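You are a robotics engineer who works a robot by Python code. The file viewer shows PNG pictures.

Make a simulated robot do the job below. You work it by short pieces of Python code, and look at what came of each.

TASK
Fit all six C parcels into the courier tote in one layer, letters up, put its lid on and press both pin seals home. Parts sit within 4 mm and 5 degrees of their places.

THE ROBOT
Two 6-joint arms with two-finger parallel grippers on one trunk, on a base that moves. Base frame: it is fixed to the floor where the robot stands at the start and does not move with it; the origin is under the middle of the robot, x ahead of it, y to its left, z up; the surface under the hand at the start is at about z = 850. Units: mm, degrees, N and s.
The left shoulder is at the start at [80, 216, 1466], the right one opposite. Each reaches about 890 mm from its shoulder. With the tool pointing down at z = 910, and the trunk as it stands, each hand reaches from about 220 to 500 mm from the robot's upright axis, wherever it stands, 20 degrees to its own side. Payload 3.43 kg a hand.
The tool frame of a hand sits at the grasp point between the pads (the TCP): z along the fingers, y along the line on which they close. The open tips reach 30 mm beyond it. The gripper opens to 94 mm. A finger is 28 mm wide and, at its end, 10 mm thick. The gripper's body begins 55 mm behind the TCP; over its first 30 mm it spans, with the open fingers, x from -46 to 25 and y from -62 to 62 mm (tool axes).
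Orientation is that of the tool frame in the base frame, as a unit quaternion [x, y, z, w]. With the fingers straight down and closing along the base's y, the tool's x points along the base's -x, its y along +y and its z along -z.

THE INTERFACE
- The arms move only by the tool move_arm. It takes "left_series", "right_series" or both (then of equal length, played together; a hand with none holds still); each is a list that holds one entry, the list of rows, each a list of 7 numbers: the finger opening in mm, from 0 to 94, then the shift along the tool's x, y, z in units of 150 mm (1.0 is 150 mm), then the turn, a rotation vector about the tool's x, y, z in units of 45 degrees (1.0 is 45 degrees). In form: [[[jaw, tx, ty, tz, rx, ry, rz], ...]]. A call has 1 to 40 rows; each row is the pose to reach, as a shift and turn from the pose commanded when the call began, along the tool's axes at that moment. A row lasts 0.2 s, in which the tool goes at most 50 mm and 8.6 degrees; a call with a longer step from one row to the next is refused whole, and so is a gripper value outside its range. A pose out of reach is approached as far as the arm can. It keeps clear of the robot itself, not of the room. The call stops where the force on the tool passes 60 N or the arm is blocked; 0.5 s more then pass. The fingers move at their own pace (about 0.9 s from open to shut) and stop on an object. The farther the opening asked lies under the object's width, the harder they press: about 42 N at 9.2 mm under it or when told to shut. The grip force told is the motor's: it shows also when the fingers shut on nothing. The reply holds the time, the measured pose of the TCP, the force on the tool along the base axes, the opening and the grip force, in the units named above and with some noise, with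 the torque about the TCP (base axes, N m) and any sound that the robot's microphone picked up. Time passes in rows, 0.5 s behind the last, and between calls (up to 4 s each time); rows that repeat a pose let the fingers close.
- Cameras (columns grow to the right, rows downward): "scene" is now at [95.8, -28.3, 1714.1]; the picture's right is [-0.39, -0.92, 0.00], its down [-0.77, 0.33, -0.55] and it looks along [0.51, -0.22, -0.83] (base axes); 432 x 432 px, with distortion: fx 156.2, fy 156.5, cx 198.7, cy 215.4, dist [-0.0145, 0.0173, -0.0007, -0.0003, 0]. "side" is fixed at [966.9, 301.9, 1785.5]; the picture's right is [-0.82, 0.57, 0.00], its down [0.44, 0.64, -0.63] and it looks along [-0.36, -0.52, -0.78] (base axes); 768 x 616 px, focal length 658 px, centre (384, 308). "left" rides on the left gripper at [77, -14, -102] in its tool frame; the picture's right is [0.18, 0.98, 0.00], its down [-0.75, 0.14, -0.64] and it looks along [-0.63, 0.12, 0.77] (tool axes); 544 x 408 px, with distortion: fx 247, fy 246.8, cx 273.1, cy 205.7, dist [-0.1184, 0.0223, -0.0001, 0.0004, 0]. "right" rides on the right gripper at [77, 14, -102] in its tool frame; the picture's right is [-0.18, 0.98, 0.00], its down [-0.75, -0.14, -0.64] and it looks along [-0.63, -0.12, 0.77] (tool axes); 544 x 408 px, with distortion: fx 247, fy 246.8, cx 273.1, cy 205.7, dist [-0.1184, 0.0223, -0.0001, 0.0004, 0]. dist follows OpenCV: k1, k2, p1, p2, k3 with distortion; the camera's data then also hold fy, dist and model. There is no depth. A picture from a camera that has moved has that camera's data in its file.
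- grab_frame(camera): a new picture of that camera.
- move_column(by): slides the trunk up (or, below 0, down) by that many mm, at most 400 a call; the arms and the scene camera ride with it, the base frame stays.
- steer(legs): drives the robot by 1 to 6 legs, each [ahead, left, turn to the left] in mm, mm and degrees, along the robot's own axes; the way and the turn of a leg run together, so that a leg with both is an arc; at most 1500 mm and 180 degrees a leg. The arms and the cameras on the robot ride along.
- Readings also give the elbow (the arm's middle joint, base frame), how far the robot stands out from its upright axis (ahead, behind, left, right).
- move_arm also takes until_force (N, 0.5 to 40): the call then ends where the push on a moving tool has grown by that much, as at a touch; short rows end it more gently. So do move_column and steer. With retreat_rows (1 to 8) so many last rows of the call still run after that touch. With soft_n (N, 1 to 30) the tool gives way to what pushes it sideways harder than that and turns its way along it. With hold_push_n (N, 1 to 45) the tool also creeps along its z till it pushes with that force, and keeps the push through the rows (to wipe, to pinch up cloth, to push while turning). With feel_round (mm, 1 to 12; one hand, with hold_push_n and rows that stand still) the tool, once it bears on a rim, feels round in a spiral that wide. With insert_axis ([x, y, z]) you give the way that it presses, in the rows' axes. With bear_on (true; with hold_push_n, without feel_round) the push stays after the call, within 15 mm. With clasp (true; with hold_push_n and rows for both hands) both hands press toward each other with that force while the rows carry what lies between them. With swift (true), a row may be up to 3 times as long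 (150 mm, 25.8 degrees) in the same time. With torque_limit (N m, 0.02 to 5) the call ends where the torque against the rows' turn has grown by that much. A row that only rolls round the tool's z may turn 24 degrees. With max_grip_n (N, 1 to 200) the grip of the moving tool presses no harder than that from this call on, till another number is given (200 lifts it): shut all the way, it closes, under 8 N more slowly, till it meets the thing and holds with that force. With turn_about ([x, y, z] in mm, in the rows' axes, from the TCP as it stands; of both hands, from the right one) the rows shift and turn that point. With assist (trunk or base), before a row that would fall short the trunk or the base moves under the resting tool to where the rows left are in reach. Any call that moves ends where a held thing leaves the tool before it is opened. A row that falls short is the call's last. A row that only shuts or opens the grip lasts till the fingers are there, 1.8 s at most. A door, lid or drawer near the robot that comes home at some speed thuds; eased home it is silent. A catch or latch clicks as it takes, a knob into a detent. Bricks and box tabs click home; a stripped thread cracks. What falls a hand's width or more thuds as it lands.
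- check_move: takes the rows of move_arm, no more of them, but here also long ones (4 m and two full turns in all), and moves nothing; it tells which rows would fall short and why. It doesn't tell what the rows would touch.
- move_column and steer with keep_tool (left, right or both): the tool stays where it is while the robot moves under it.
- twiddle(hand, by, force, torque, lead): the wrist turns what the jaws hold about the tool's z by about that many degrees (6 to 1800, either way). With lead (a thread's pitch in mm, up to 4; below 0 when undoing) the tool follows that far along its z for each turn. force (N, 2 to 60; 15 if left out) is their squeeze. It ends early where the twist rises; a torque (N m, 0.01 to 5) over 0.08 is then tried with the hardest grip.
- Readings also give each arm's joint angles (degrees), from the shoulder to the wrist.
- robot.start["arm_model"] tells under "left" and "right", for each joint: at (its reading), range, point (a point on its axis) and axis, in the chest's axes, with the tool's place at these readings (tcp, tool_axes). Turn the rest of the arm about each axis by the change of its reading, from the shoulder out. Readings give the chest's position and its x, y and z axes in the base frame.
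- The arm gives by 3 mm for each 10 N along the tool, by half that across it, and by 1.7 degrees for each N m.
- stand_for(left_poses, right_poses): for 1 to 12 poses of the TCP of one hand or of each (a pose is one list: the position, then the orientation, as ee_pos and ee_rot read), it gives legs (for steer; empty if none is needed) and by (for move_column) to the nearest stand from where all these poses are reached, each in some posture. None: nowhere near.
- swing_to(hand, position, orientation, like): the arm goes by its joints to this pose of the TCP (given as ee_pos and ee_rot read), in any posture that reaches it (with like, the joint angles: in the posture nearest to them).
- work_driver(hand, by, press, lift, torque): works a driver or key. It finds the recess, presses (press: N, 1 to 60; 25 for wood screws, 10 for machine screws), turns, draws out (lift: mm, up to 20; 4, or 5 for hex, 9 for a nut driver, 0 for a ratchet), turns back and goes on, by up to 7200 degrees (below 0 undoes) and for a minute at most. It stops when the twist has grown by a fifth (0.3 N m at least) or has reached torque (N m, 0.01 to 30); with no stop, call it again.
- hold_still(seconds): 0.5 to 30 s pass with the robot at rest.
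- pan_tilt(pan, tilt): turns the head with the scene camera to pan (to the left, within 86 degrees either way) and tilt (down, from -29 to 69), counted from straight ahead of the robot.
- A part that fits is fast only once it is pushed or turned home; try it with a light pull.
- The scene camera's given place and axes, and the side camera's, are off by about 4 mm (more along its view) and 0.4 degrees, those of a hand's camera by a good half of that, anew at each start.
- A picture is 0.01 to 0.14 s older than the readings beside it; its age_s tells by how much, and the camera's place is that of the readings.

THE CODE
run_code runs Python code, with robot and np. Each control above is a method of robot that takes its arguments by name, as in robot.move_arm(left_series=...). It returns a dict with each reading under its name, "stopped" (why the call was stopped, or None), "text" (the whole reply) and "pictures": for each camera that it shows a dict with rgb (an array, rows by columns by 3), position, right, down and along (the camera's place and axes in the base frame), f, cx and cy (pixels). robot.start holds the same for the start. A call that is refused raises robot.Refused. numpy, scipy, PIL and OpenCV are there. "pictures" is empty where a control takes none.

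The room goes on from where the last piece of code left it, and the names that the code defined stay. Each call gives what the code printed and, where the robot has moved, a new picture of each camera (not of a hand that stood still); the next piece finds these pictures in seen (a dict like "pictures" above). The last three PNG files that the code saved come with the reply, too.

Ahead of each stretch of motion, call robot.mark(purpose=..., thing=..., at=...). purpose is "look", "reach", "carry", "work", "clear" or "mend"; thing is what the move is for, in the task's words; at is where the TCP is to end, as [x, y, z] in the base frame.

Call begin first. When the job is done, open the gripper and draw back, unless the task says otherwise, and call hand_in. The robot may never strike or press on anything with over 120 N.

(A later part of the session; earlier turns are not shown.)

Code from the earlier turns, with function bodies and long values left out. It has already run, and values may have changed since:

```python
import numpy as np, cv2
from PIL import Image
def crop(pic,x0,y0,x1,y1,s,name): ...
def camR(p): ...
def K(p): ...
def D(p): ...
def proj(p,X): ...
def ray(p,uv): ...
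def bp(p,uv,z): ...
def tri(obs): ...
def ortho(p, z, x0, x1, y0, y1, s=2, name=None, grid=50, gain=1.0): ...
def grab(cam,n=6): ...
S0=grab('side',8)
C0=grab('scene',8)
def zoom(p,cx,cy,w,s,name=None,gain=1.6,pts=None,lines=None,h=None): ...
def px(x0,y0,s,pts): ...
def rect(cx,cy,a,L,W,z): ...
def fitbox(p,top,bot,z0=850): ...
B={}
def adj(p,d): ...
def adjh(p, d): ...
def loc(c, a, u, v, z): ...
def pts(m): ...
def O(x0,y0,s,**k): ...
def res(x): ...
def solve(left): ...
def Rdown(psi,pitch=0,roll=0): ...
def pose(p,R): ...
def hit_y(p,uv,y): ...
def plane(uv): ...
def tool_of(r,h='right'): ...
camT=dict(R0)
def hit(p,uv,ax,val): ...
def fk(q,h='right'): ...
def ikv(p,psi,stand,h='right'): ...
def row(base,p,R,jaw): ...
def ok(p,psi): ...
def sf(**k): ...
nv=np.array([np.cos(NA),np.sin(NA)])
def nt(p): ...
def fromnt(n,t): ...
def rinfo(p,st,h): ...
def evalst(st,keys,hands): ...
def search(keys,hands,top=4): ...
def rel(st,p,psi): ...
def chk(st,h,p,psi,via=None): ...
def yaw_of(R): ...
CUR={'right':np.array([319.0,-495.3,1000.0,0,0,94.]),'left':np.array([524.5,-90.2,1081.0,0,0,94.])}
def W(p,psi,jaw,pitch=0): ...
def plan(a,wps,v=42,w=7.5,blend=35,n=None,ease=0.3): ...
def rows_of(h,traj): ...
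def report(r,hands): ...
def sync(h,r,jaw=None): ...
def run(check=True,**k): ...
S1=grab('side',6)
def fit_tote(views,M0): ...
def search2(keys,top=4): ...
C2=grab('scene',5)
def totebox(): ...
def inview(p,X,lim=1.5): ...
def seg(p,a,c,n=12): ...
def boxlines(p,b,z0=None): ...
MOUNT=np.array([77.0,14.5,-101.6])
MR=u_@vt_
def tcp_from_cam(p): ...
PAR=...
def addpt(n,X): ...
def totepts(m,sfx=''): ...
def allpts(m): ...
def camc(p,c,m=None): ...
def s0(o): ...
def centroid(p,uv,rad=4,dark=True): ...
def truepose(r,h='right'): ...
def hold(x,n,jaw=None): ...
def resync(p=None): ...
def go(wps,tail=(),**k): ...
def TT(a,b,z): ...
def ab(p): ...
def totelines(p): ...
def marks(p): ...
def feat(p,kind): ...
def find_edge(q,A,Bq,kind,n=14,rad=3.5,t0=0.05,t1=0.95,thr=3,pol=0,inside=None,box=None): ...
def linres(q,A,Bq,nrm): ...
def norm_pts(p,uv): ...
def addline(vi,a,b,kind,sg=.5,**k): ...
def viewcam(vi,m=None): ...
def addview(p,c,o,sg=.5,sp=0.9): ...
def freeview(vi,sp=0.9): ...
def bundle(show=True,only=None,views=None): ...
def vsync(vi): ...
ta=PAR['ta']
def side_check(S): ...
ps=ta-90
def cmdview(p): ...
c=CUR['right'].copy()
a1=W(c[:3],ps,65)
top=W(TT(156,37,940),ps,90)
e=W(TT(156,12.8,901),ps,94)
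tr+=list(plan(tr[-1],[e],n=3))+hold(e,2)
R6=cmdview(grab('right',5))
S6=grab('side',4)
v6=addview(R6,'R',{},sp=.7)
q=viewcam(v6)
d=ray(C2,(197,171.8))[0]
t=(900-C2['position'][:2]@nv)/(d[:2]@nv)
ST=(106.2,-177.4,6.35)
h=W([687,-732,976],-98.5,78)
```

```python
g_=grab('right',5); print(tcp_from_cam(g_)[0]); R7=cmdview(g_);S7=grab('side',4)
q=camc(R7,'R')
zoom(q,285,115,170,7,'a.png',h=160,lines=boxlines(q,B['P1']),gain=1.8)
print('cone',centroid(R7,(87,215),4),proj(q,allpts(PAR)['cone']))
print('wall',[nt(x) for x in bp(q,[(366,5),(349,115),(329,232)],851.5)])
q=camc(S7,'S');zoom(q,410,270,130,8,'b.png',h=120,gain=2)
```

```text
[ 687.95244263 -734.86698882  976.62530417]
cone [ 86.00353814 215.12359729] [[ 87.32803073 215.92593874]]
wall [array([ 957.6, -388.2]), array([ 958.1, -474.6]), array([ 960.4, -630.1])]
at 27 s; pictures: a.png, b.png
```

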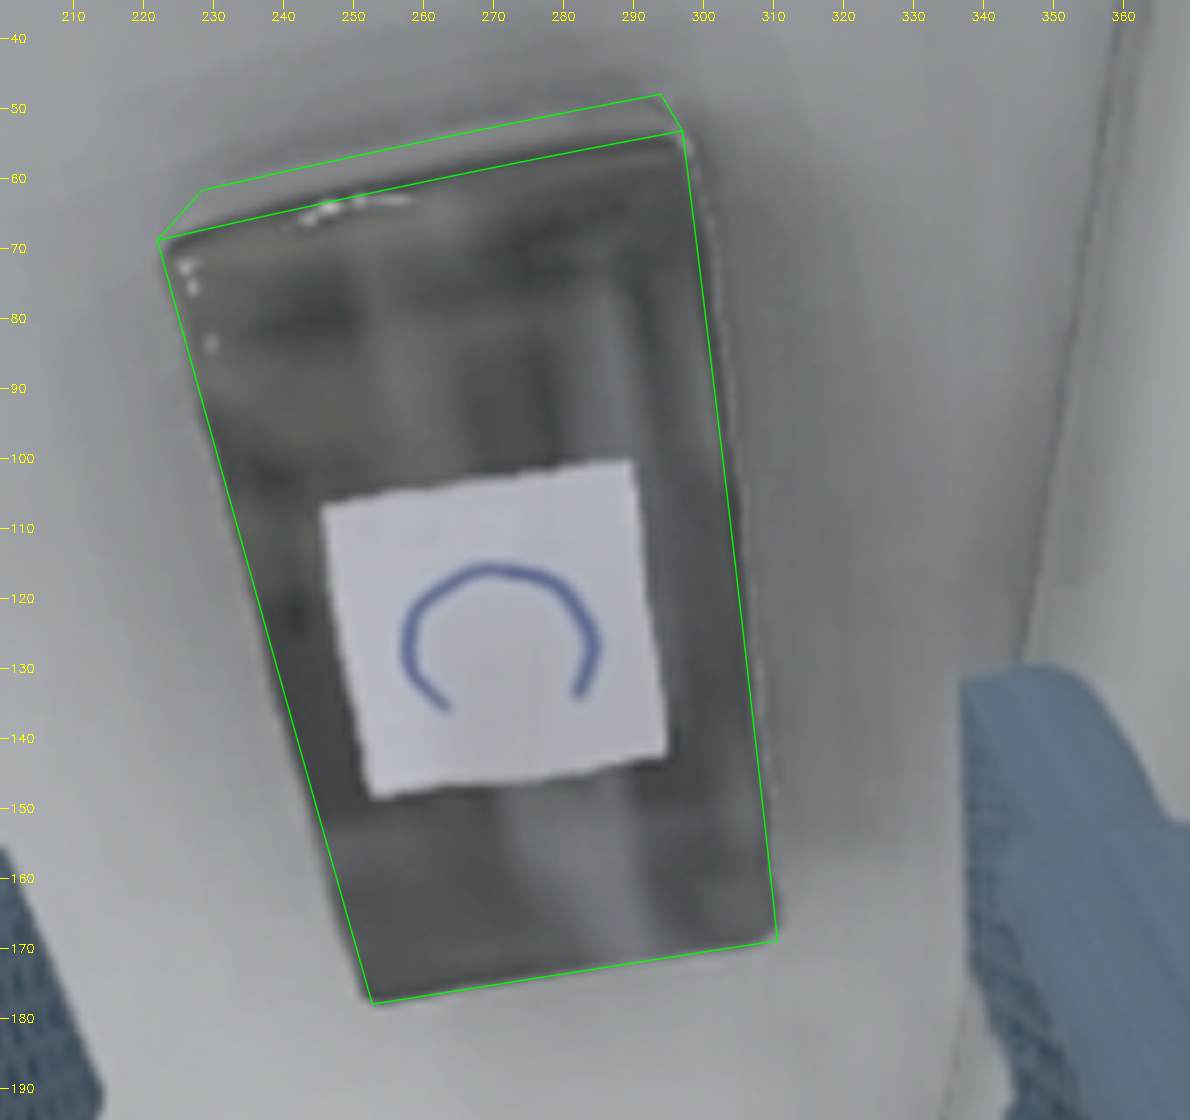

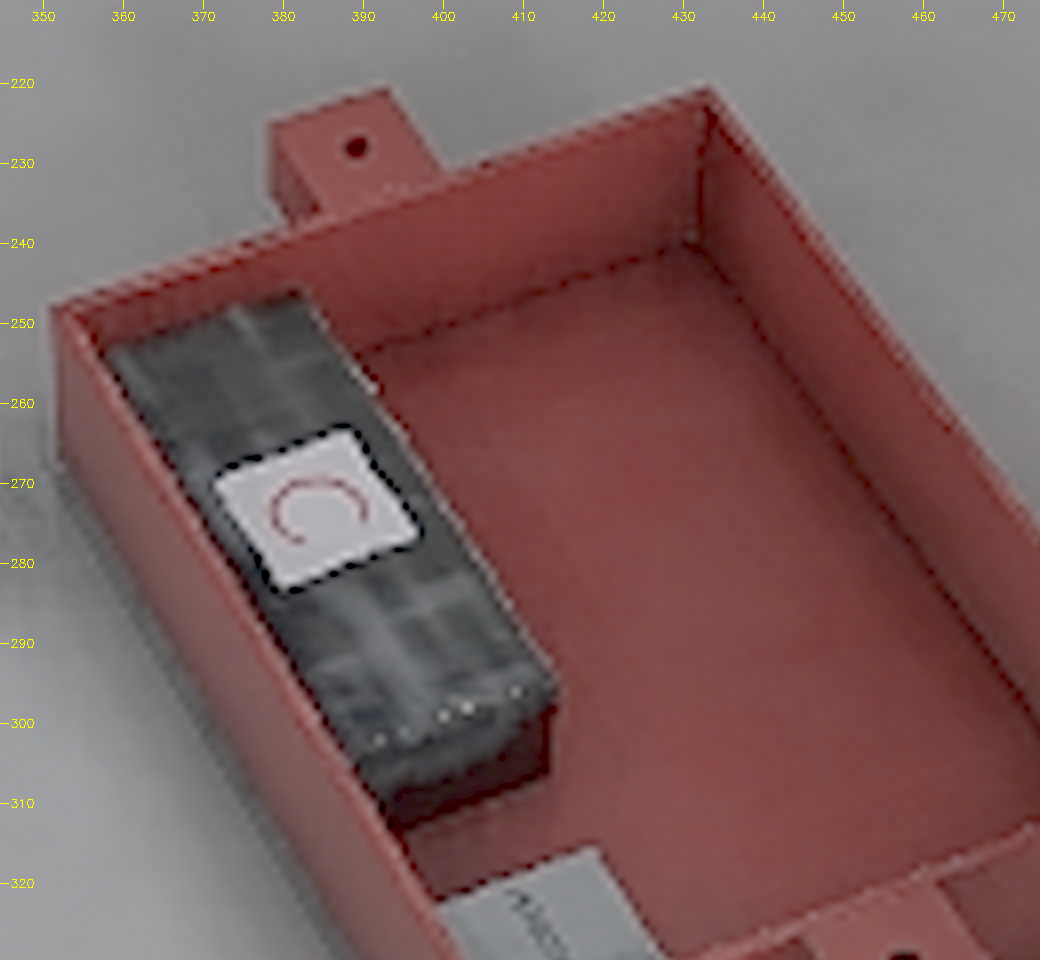

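```python
def column(by,**k):
    r=robot.move_column(by=by,**k)
    if 'keep_tool' not in k: CUR['right'][2]+=by
    CUR['left'][2]+=by
    report(r,['right']); return r
robot.mark(purpose='reach',thing='C parcel in the far right corner',at=[687,-732,898])
r=column(-78)
r=go([],tail=hold(CUR['right'],1,0),max_grip_n=20)
```

```text
right t 28.1 pos [ 688.2 -733.2  898.4] yaw -98.7 tilt [-0.1  0.1] err [ 1.2 -1.2  0.4] F [0.1, 0.0, -0.7] gap 78.7 grip 0.1
stopped: None | chest [106.8, -177.4, 1390.6] []
right t 29.9 pos [ 687.5 -733.8  897.5] yaw -98.7 tilt [-0.1  0.2] err [ 0.5 -1.8 -0.5] F [0.2, -0.4, -0.3] gap 59.0 grip 21.0
stopped: None | chest [107.1, -177.6, 1390.5] ['left_mean force: [0.21, -0.1, -0.1]', 'right_mean force: [-0.01, -0.15, -0.05]']
at 30 s; pictures: scene, right, left, side
```

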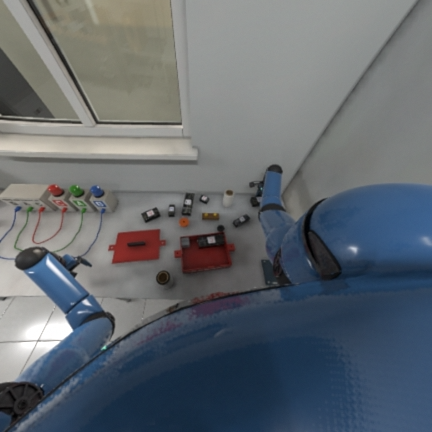

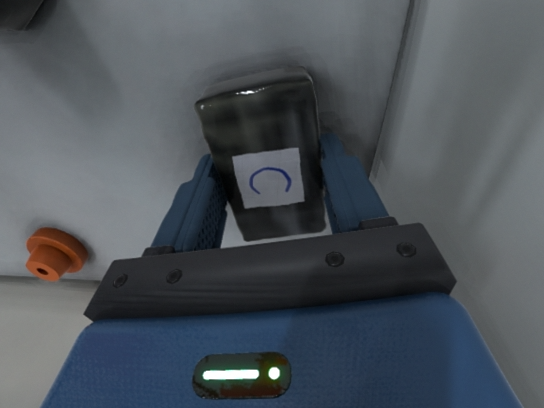

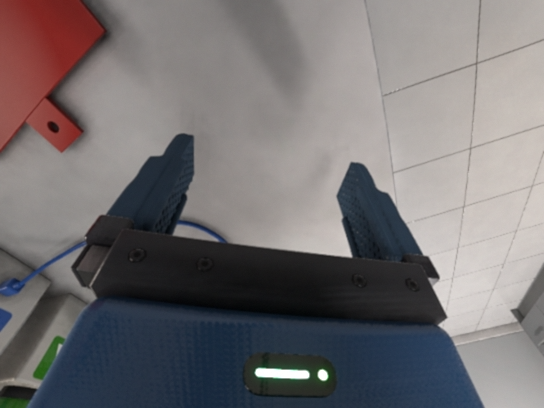

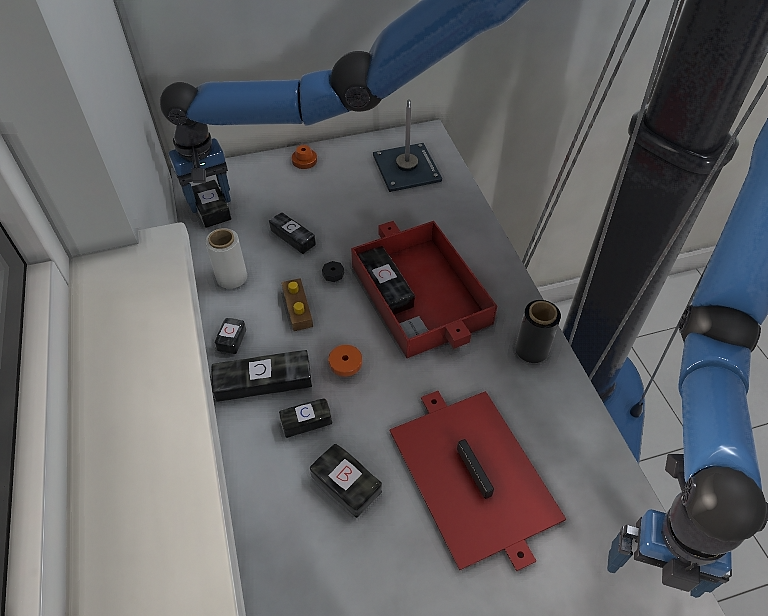

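```python
R8=cmdview(grab('right',5)); cT=camc(camT,'R')
def inhand(p,z,name,x0=-70,x1=90,y=50,s=6,gain=2.0):
    q=dict(cT); q['rgb']=p['rgb']
    xs=np.arange(x1,x0,-1/s); ys=np.arange(-y,y,1/s); Y,X=np.meshgrid(ys,xs)
    uv=proj(q,np.c_[X.ravel(),Y.ravel(),np.full(X.size,z)]).astype(np.float32)
    im=cv2.remap(p['rgb'],uv[:,0].reshape(X.shape),uv[:,1].reshape(X.shape),cv2.INTER_CUBIC); im=(255*(im/255.)**(1/gain)).astype(np.uint8)
    for x in range(int(np.ceil(x0/10)*10),x1,10):
        r_=int(round((x1-x)*s)); cv2.putText(im,str(x),(2,r_+4),0,.45,(255,255,0),1)
        for yy in range(-int(y//10*10)+10,y,10): cv2.drawMarker(im,(int((yy+y)*s),r_),(0,255,0),cv2.MARKER_CROSS,7,1)
    for yy in range(-int(y//10*10)+10,y,10): cv2.putText(im,str(yy),(int((yy+y)*s)-10,12),0,.45,(255,255,0),1)
    Image.fromarray(im).save(name)
inhand(R8,15,'a.png',x1=70,s=8); zoom(R8,262,150,180,6,'b.png',h=200,gain=2)
```

```text
at 30 s; pictures: a.png, b.png
```

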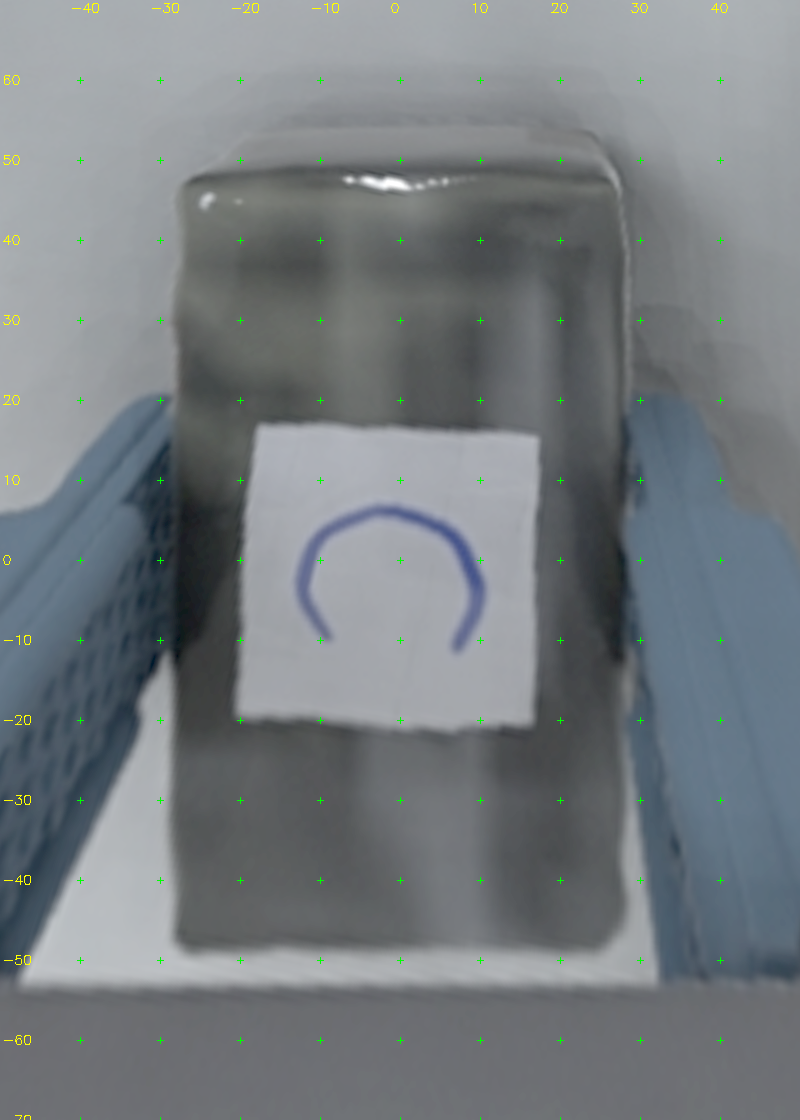

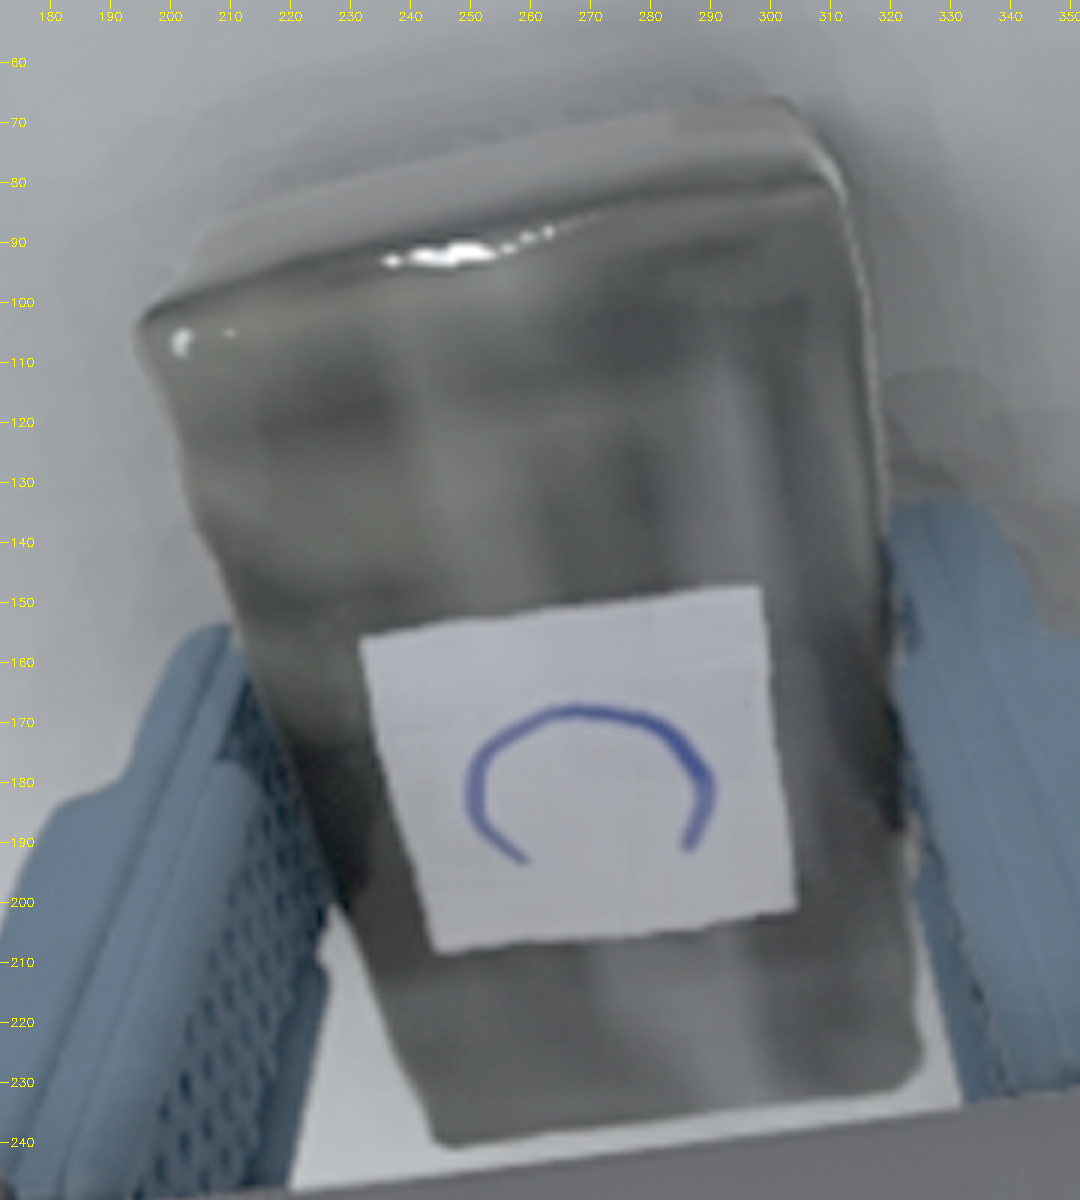

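```python
q=camc(S7,'S'); print('lug',np.round(ab(bp(camc(S1,'S'),px(340,195,7,[(270,213),(375,178),(802,1025),(919,968)]),902.3)),1).tolist())
h=W(TT(175,112.5,955),ta,0)
robot.mark(purpose='carry',thing='second C parcel into the tote',at=list(TT(175,112.5,902)))
r=column(78)
r=go([W([590,-600,982],-70,0),W(TT(185,112.5,972),ta-3,0),h],blend=[150,25],tail=hold(h,2))
```

```text
lug [[263.7, 67.2], [263.9, 99.1], [-37.6, 65.7], [-34.8, 99.0]]
right t 31.4 pos [ 687.  -732.8  975.7] yaw -98.7 tilt [-0.1  0.2] err [ 0.  -0.8 -0.3] F [0.5, -0.1, -0.3] gap 59.0 grip 20.0
stopped: None | chest [107.7, -178.1, 1465.2] []
right t 35.0 pos [ 432.2 -358.8  955.1] yaw -9.5 tilt [-0.2  0. ] err [ 0.6 -1.4  0.1] F [0.3, -0.6, -1.3] gap 59.0 grip 20.4
stopped: None | chest [107.2, -177.9, 1465.2] ['left_mean force: [0.25, -0.25, -0.19]', 'right_mean force: [-0.12, -0.47, -0.63]']
at 35 s; pictures: scene, right, left, side
```

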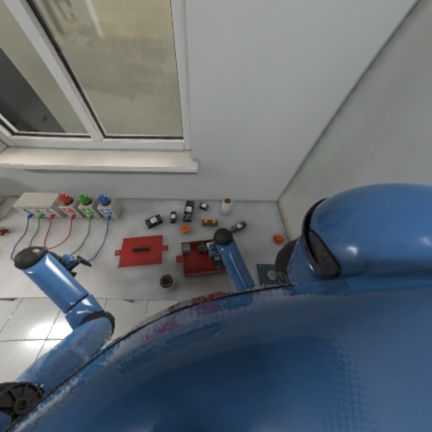

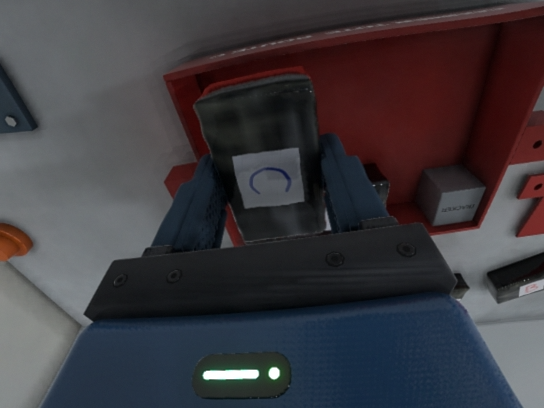

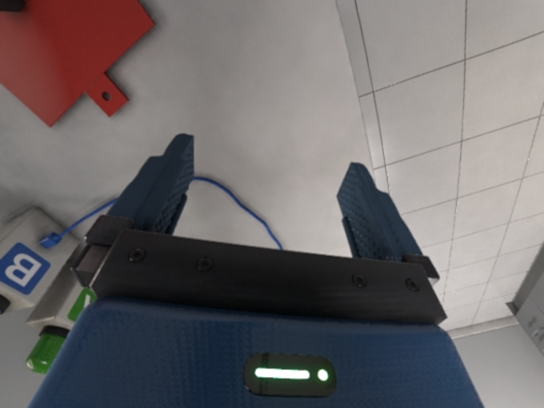

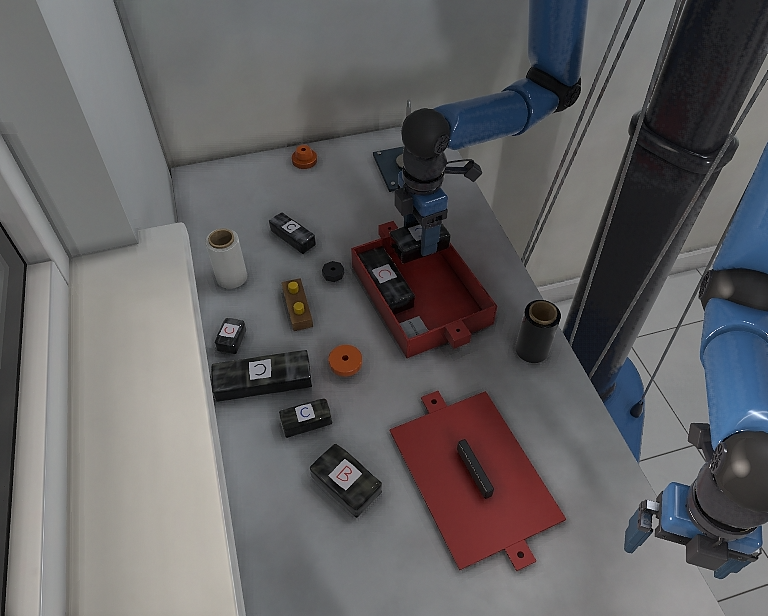

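```python
g_=grab('right',5); print(np.round(tcp_from_cam(g_)[0]-CUR['right'][:3],1)); R9=cmdview(g_);S9=grab('side',4)
side_check(S9)
q=camc(R9,'R'); zoom(q,280,110,260,5,'a.png',h=200,lines=totelines(q),pts=marks(q),gain=2); zoom(q,460,125,168,5,'b.png',h=250,lines=totelines(q),pts=marks(q),gain=2)
```

```text
[ 1.2 -2.4  0.7]
tNR tNL [ 0.   0.1  0.  -0.1]
bFR bFL [ 0.   0.1  0.2  0.2  0.1 -0.2]
bFL bNL [ 0.   0.1  0.1  0.1  0.1 -0. ]
bFL bNL [0.  0.2 0.2 0.1 0.  0. ]
hL [-0.46  0.02]
hR [0.47 0.55]
at 35 s; pictures: a.png, b.png
```

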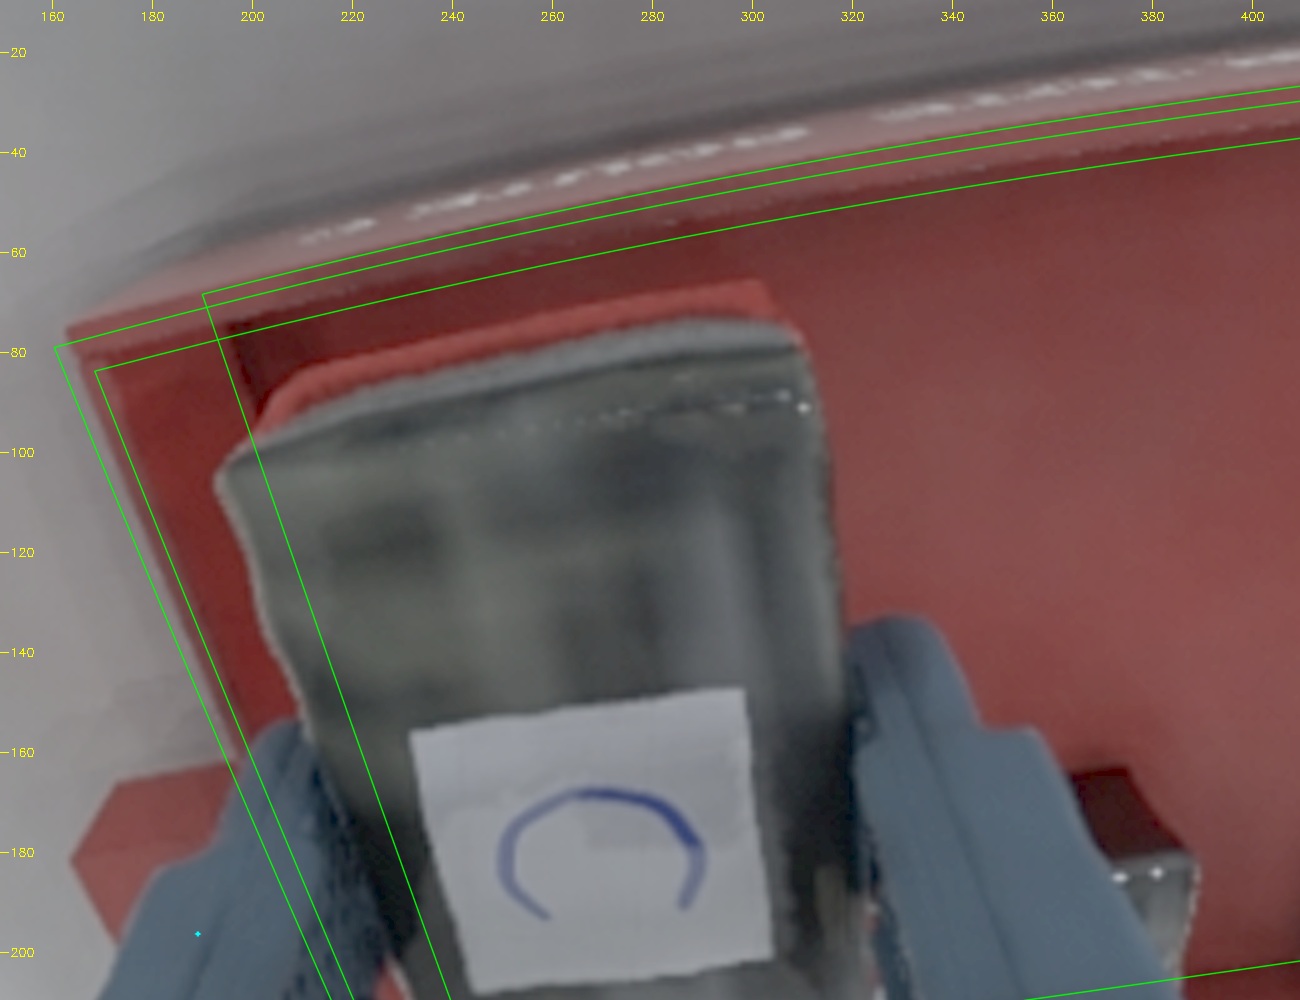

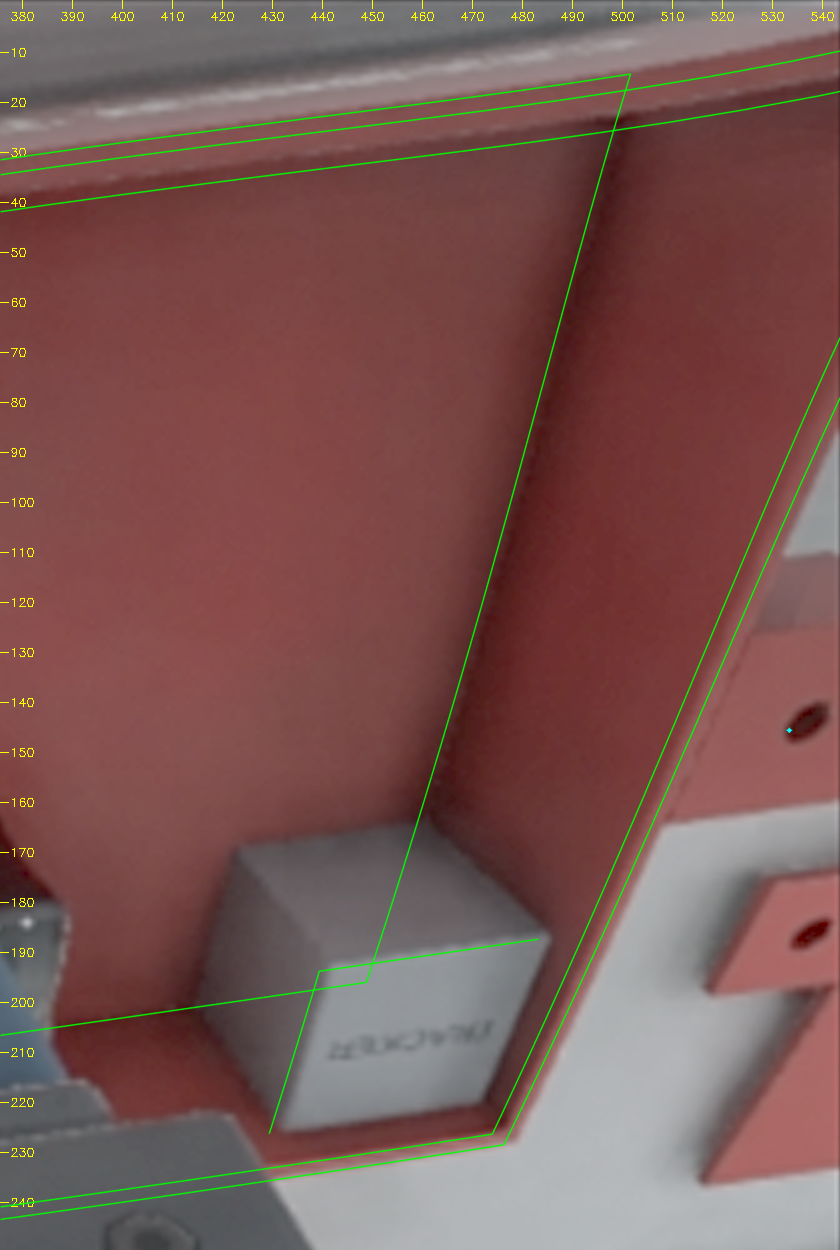

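```python
v9=addview(R9,'R',{**O(150,10,5,tNR=(64,329)),**O(376,0,5,hL=(806,722),tFL=(516,1141),trk=(329,967),trkL=(551,937),trkF=(280,1133),trkb=(234,847),lhR=(810,934),lFR=(699,1183))},sp=1.5)
bundle(only=['V%d_%d'%(v9,i) for i in range(6)],views=[v9])
addline(v9,'iNR','iNL','gb',n=30,rad=2.5,thr=.8,box=(200,500,0,100)); addline(v9,'tFR','tFL','red',n=40,box=(440,480,0,300)); addline(v9,'tFL','tNL','red',n=20,box=(0,544,168,222)); addline(v9,'tFR','tNR','red',n=30,box=(0,544,85,155))
bundle()
vsync(v9); print('P2 corner',ab(bp(viewcam(v9),px(150,10,5,[(1198,856)]),885)))
```

```text
V11_0 1.10(0.4), V11_1 -1.77(0.5), V11_2 -0.28(0.4), V11_3 -0.12(0.1), V11_4 0.05(0.1), V11_5 0.04(0.1)
rms 0.6572300063970602 [(11, 'lhR', [-1.2, -0.2])]
11 iNR iNL [-0.7 -1.2 -1.3 -0.6 -2.1 -2.  -0.4 -0.8 -1.6 -1.1 -0.9 -0.9 -1.2 -1.
 -0.9 -0.7 -0.9 -1.  -0.7 -0.9 -0.8 -0.7 -1.  -0.8]
11 tFR tFL [0.4 0.4 0.4 0.3 0.4 0.4]
11 tFL tNL [ 0.2  0.1  0.1 -0.  -0.1 -0.2 -0.3 -0.4]
11 tFR tNR [-0.1 -0.1  0.1 -0.1 -0.1 -0.  -0.  -0.1 -0.1]
tx0 438.93(0.5), ty0 -358.82(0.6), ta0 -12.12(0.1), tx 470.52(0.5), ty -301.37(0.6), ta -9.38(0.1), L 234.17(0.6), W 172.72(0.4), H 50.55(0.3), d 133.65(0.4), z0 852.27(1.0), wall 3.63(0.1), fl 3.53(0.5), lx 615.28(1.0), ly 28.31(1.2), la -10.64(0.1), lL 234.06(0.8), lW 172.49(0.7), lz 5.06(0.5), tu 72.99(0.3), tv 42.44(0.3), tz 42.13(0.4), sy1 21.08(0.3), sy2 38.49(0.5), sz -63.62(0.8), sx 24.77(0.5), S0 1.33(2.6), S1 1.83(2.5), S2 -2.13(2.7), S3 0.13(0.1), S4 -0.10(0.1), S5 0.06(0.1), R0 1.18(0.2), R1 1.10(0.5), R2 1.93(0.9), R3 0.07(0.1), R4 -0.04(0.1), R5 0.01(0.1), L0 0.92(1.4), L1 -0.34(1.5), L2 -2.15(1.3), L3 0.09(0.2), L4 -0.11(0.1), L5 -0.01(0.1), nut.x 578.23(0.6), nut.y -431.51(0.7), nut.z 871.75(1.0), cone.x 450.26(0.9), cone.y -759.66(1.4), cone.z 880.24(1.4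), disc.x 670.78(0.9), disc.y -242.68(0.9), disc.z 880.89(1.2), pinR.x 664.19(0.8), pinR.y -427.12(0.8), pinR.z 885.13(1.1), pinL.x 680.06(0.8), pinL.y -379.31(0.8), pinL.z 885.63(1.1), V1_0 -0.25(0.9), V1_1 0.09(0.9), V1_2 0.18(0.9), V2_0 -0.38(0.7), V2_1 0.54(0.7), V2_2 -0.43(0.6), V5_0 -0.30(0.6), V5_1 0.57(0.6), V5_2 -0.25(0.6), V6_0 -0.39(0.6), V6_1 0.38(0.7), V6_2 1.48(0.7), V8_0 0.20(0.5), V8_1 -0.77(0.7), V8_2 0.43(0.5), V9_0 1.22(0.6), V9_1 -0.51(0.7), V9_2 -0.40(0.5), V10_0 -0.14(0.5), V10_1 0.02(0.7), V10_2 -0.40(0.5), V11_0 1.00(0.6), V11_1 -1.63(0.7), V11_2 -0.07(0.5)
rms 0.5656461133417523 [(3, 'bFR', [0.1, -1.0]), (3, 'fNR', [-1.1, -0.6]), (5, 'trk', [1.1, 0.6]), (5, 'tFR', 'tNR', -0.6), (6, 'bFR', [-0.0, 2.1]), (6, 'pinL', [0.0, 1.6])]
true [ 432.5 -359.1  954.9] yaw -9.34 tilt [-0.06 -0.08] diff [ 0.9 -1.7 -0.1] 0.05
ab [176.6 110.9]
P2 corner [[85.29031869 54.18521558]]
at 35 s; pictures: none, as the robot has not moved
```

```python
ta=PAR['ta']; e=W(TT(175,112.3,902),ta,0)
robot.mark(purpose='carry',thing='second C parcel into the tote',at=list(e[:3]))
r=go([W(TT(175,112.3,950),ta,0),e],blend=2,v=6,tail=hold(e,2),until_force=6)
```

```text
right t 38.2 pos [ 431.6 -357.4  903.2] yaw -9.5 tilt [-0.2  0. ] err [ 0.3 -0.1  1.2] F [0.2, -0.5, 4.2] gap 59.0 grip 19.5
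stopped: None | chest [105.9, -177.7, 1465.2] ['left_mean force: [-0.03, 0.34, 0.2]', 'right_mean force: [0.12, -0.64, 4.0]']
at 38 s; pictures: scene, right, side
```

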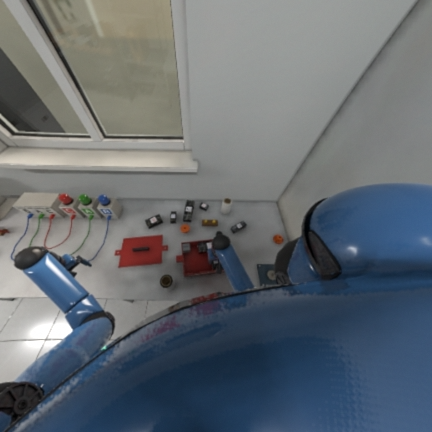

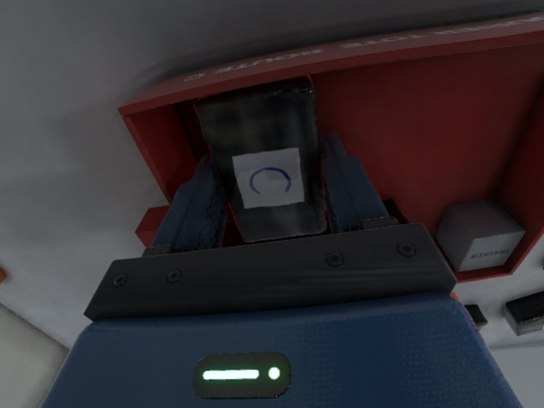

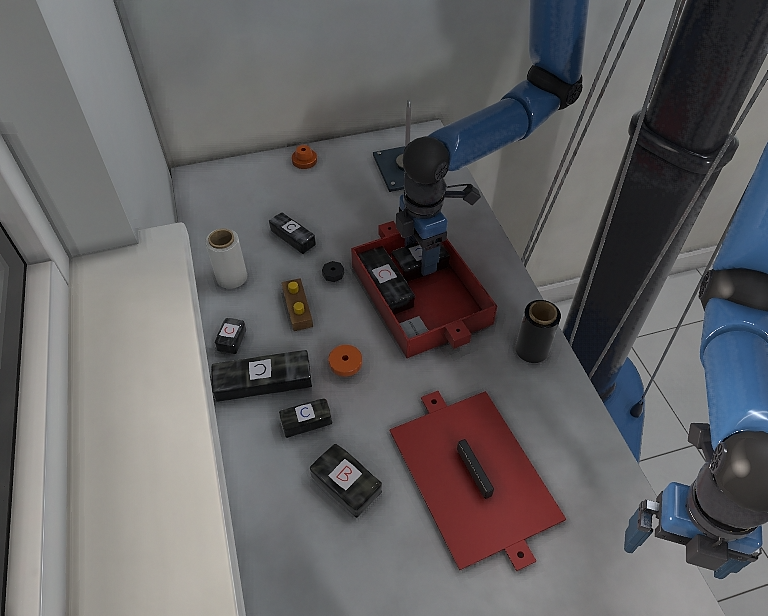

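```python
def release_nudge(name,ps,a0,a1,zpush,jaw,zup=940):
    c=CUR['right'].copy(); s=W(c[:3],ps,jaw); top=W(TT(*a0,zup),ps,90)
    tr=hold(s,1)+list(plan(s,[W(np.r_[c[:2],zup-1],ps,jaw),top],v=20,blend=4))+hold(top,1,94)
    e=W(TT(*a1,zpush),ps,94); a0=np.array(a0);a1=np.array(a1); pre=a1+(a0-a1)*3/np.linalg.norm(a0-a1)
    t2=list(plan(tr[-1],[W(TT(*a0,zpush),ps,94),W(TT(*pre,zpush),ps,94)],v=10,blend=5)); t2+=list(plan(t2[-1],[e],n=3))+hold(e,2)
    ck=robot.check_move(right_series=[rows_of('right',tr+t2)])['text']
    if not ck.startswith('every'): print(ck); return
    robot.mark(purpose='clear',thing=name,at=list(top[:3]))
    r=run(right=tr)
    if r['stopped']: return r
    robot.mark(purpose='work',thing=name+' flush to the wall',at=list(e[:3]))
    return run(right=t2,until_force=10)
r=release_nudge('second C parcel',ta,(189,117.5),(214.3,117.5),905,65)
```

```text
right t 40.6 pos [ 421.4 -370.6  942. ] yaw -9.5 tilt [0.  0.1] err [-2.5 -0.4  2. ] F [0.1, -0.5, -0.4] gap 93.8 grip 0.0
stopped: None | chest [106.2, -177.7, 1465.1] []
right t 44.4 pos [ 418.5 -394.8  905.1] yaw -9.5 tilt [0. 0.] err [-1.3  0.4  0.1] F [-0.5, 0.3, 0.5] gap 93.8 grip 0.2
stopped: None | chest [106.3, -177.6, 1465.1] ['left_mean force: [-0.07, -0.28, -0.29]', 'right_mean force: [0.28, 0.4, -0.05]']
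at 44 s; pictures: scene, right, side
```

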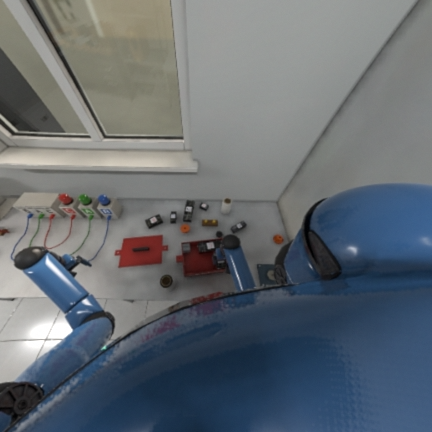

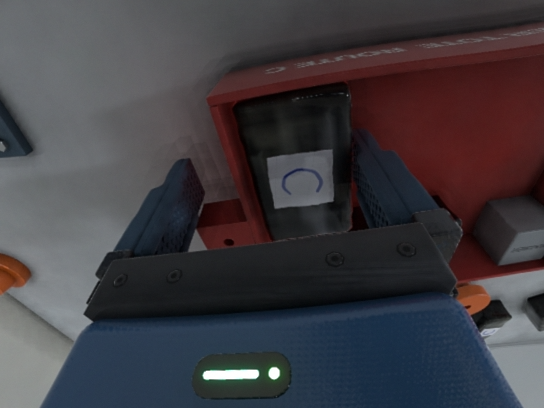

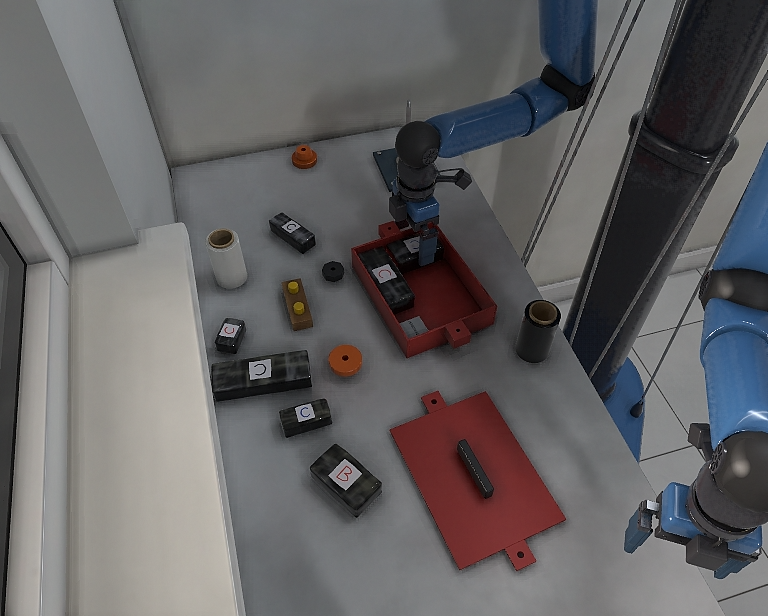

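```python
R10=cmdview(grab('right',5));S10=grab('side',4)
side_check(S10)
def abview(q,z,name,a0=-45,a1=270,b0=-15,b1=180,s=4.5,gain=2.2,boxes=()):
    As=np.arange(a0,a1,1/s);Bs=np.arange(b0,b1,1/s);A_,B_=np.meshgrid(As,Bs)
    o=TT(0,0,z);ea=TT(1,0,z)-o;eb=TT(0,1,z)-o; X=o+A_.reshape(-1,1)*ea+B_.reshape(-1,1)*eb
    uv=proj(q,X).astype(np.float32); uv[~inview(q,X,1.8)]=-10
    im=cv2.remap(q['rgb'],uv[:,0].reshape(A_.shape),uv[:,1].reshape(A_.shape),cv2.INTER_CUBIC); im=(255*(im/255.)**(1/gain)).astype(np.uint8)
    f=lambda a,b:(int(round((a-a0)*s)),int(round((b-b0)*s)))
    for a in range(int(np.ceil(a0/20)*20),a1,20):
        cv2.putText(im,str(a),(f(a,0)[0]-10,12),0,.45,(255,255,0),1)
        for b in range(int(np.ceil(b0/20)*20),b1,20): cv2.drawMarker(im,f(a,b),(0,255,255),cv2.MARKER_CROSS,5,1)
    for b in range(int(np.ceil(b0/20)*20),b1,20): cv2.putText(im,str(b),(2,f(0,b)[1]+4),0,.45,(255,255,0),1)
    cv2.rectangle(im,f(0,0),f(PAR['L']-2*PAR['wall'],PAR['W']-2*PAR['wall']),(0,255,0),1)
    for bx in boxes: cv2.rectangle(im,f(*bx[:2]),f(*bx[2:]),(255,255,0),1)
    Image.fromarray(im).save(name)
v10=addview(R10,'R',{'hR':centroid(R10,(229,242),7)},sp=1.2)
addline(v10,'iNR','iNL','gb',n=30,rad=3,thr=.8,box=(250,530,0,120)); addline(v10,'tFR','tFL','red',n=40,box=(475,540,0,300)); addline(v10,'tFR','tNR','red',n=30,box=(0,544,105,190))
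bundle(only=['V%d_%d'%(v10,i) for i in range(6)],views=[v10])
q=viewcam(v10); abview(q,886,'a.png',a0=100,a1=270,b0=40,b1=190,s=7); zoom(q,300,160,260,4.5,'b.png',h=220,lines=totelines(q),pts=marks(q),gain=2.2)
```

```text
tFR tNR [0.1 0.5 0.3]
tNR tNL [ 0.3 -0.1  0.1  0.1  0.1 -0.1]
bFR bFL [-0.1  0.1  0.1  0.1  0.1 -0.4]
bFL bNL [0.1 0.1 0.1 0.1 0.1 0. ]
bFL bNL [0.1 0.1 0.2 0.1 0.  0. ]
hL [-0.39  0.02]
hR [-0.08 -0.07]
12 iNR iNL [0.3 0.5 0.3 0.4 0.4 0.2 0.2 0.4 0.1 0.3 0.6 0.5 0.7 0.5 0.7 0.7]
12 tFR tFL [-0.7 -0.7 -0.6 -0.5 -0.5 -0.5 -0.7 -0.6 -0.5 -0.4]
12 tFR tNR [-1.8 -1.9 -1.8 -1.8 -1.9 -1.9 -2.  -2.1]
V12_0 -0.17(0.2), V12_1 0.73(0.3), V12_2 -0.05(0.5), V12_3 0.09(0.1), V12_4 -0.05(0.1), V12_5 -0.05(0.1)
rms 0.48527964753784886 []
at 44 s; pictures: a.png, b.png
```

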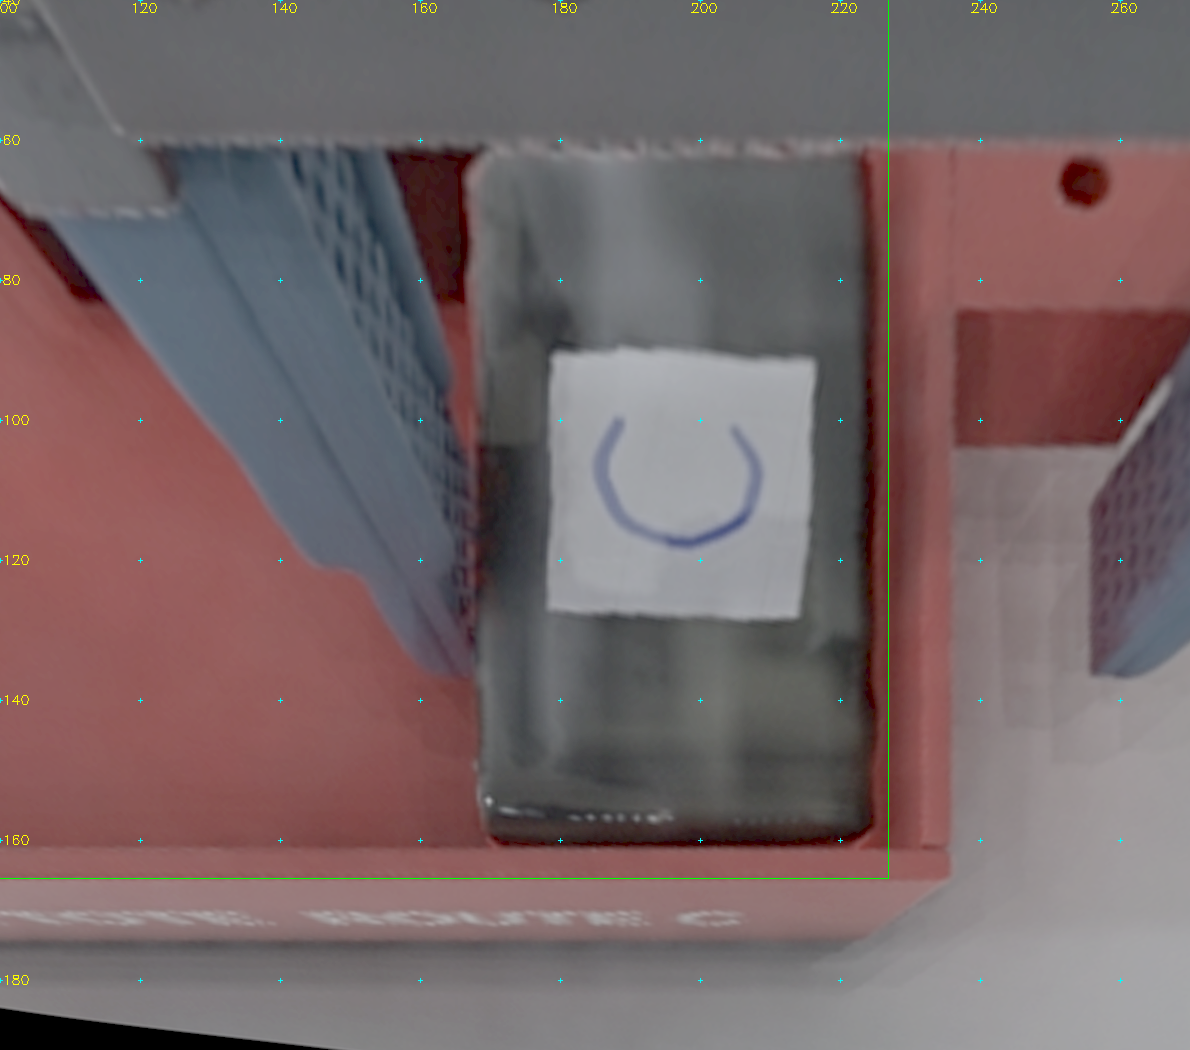

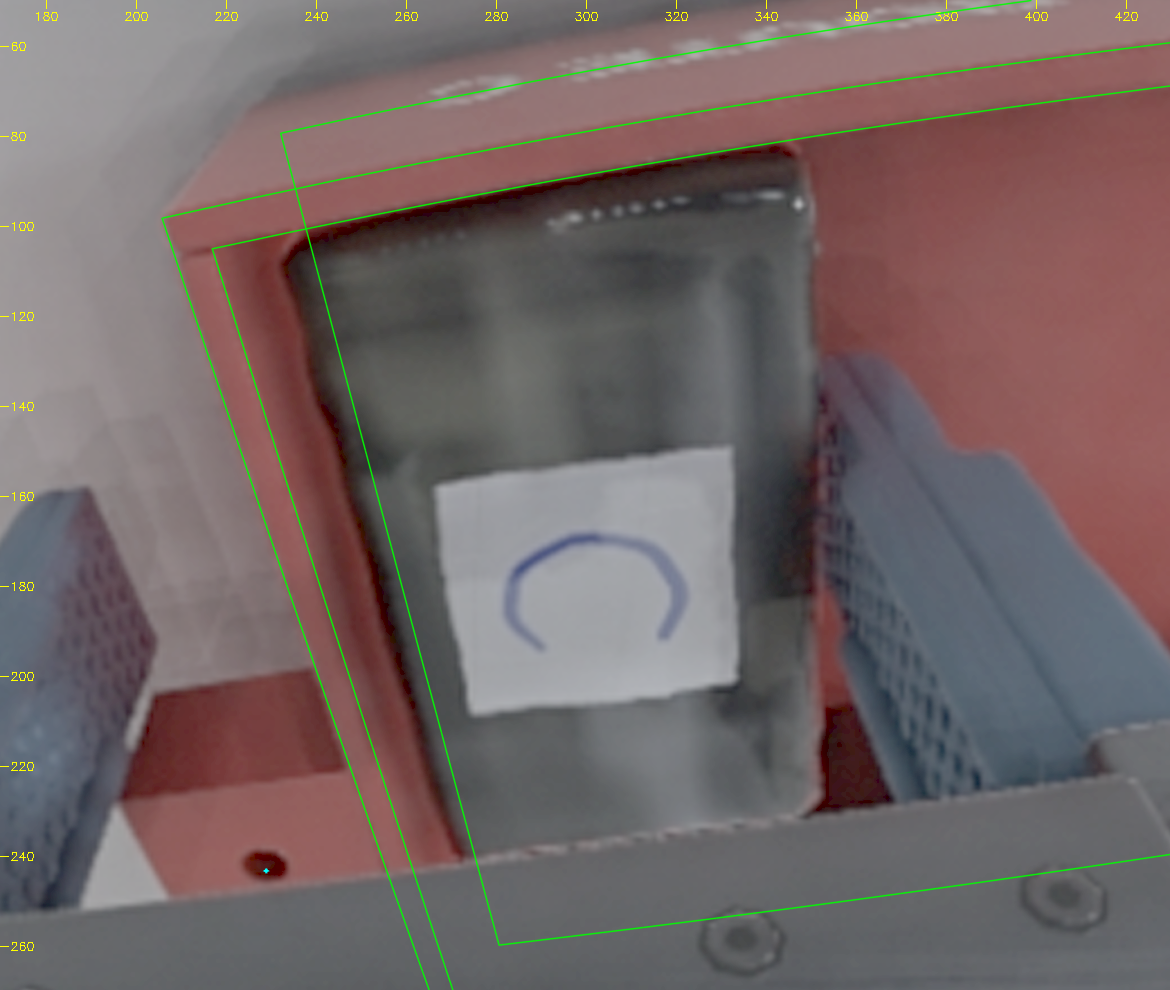

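```python
c5=np.array([796.9,-301.8])-8*np.array([np.cos(np.radians(-24.3)),np.sin(np.radians(-24.3))]); print(c5,nt(c5))
h=W(np.r_[c5,972],-24.3,76)
robot.mark(purpose='reach',thing='longest C parcel',at=list(np.r_[c5,896]))
r=go([W(TT(211.5,117.5,907),ta,94),W(TT(210,117.5,978),ta,94),h],blend=[2,32],tail=hold(h,1))
g_=grab('right',5); print(np.round(tcp_from_cam(g_)[0]-CUR['right'][:3],1)); R11=cmdview(g_); q=camc(R11,'R')
zoom(q,272,120,400,3.4,'a.png',h=240,lines=sum([boxlines(q,B[k]) for k in('P4','P5','P6')],[]),gain=1.8)
```

```text
[ 789.60877379 -298.50788513] [843.7 -28.1]
right t 48.0 pos [ 787.6 -297.9  971.4] yaw -24.2 tilt [-0.  -0.1] err [-2.   0.6 -0.6] F [0.1, -0.8, -0.5] gap 76.6 grip 0.0
stopped: None | chest [107.5, -177.4, 1465.1] []
[-0.6  1.8 -0.3]
at 48 s; pictures: scene, right, side, a.png
```

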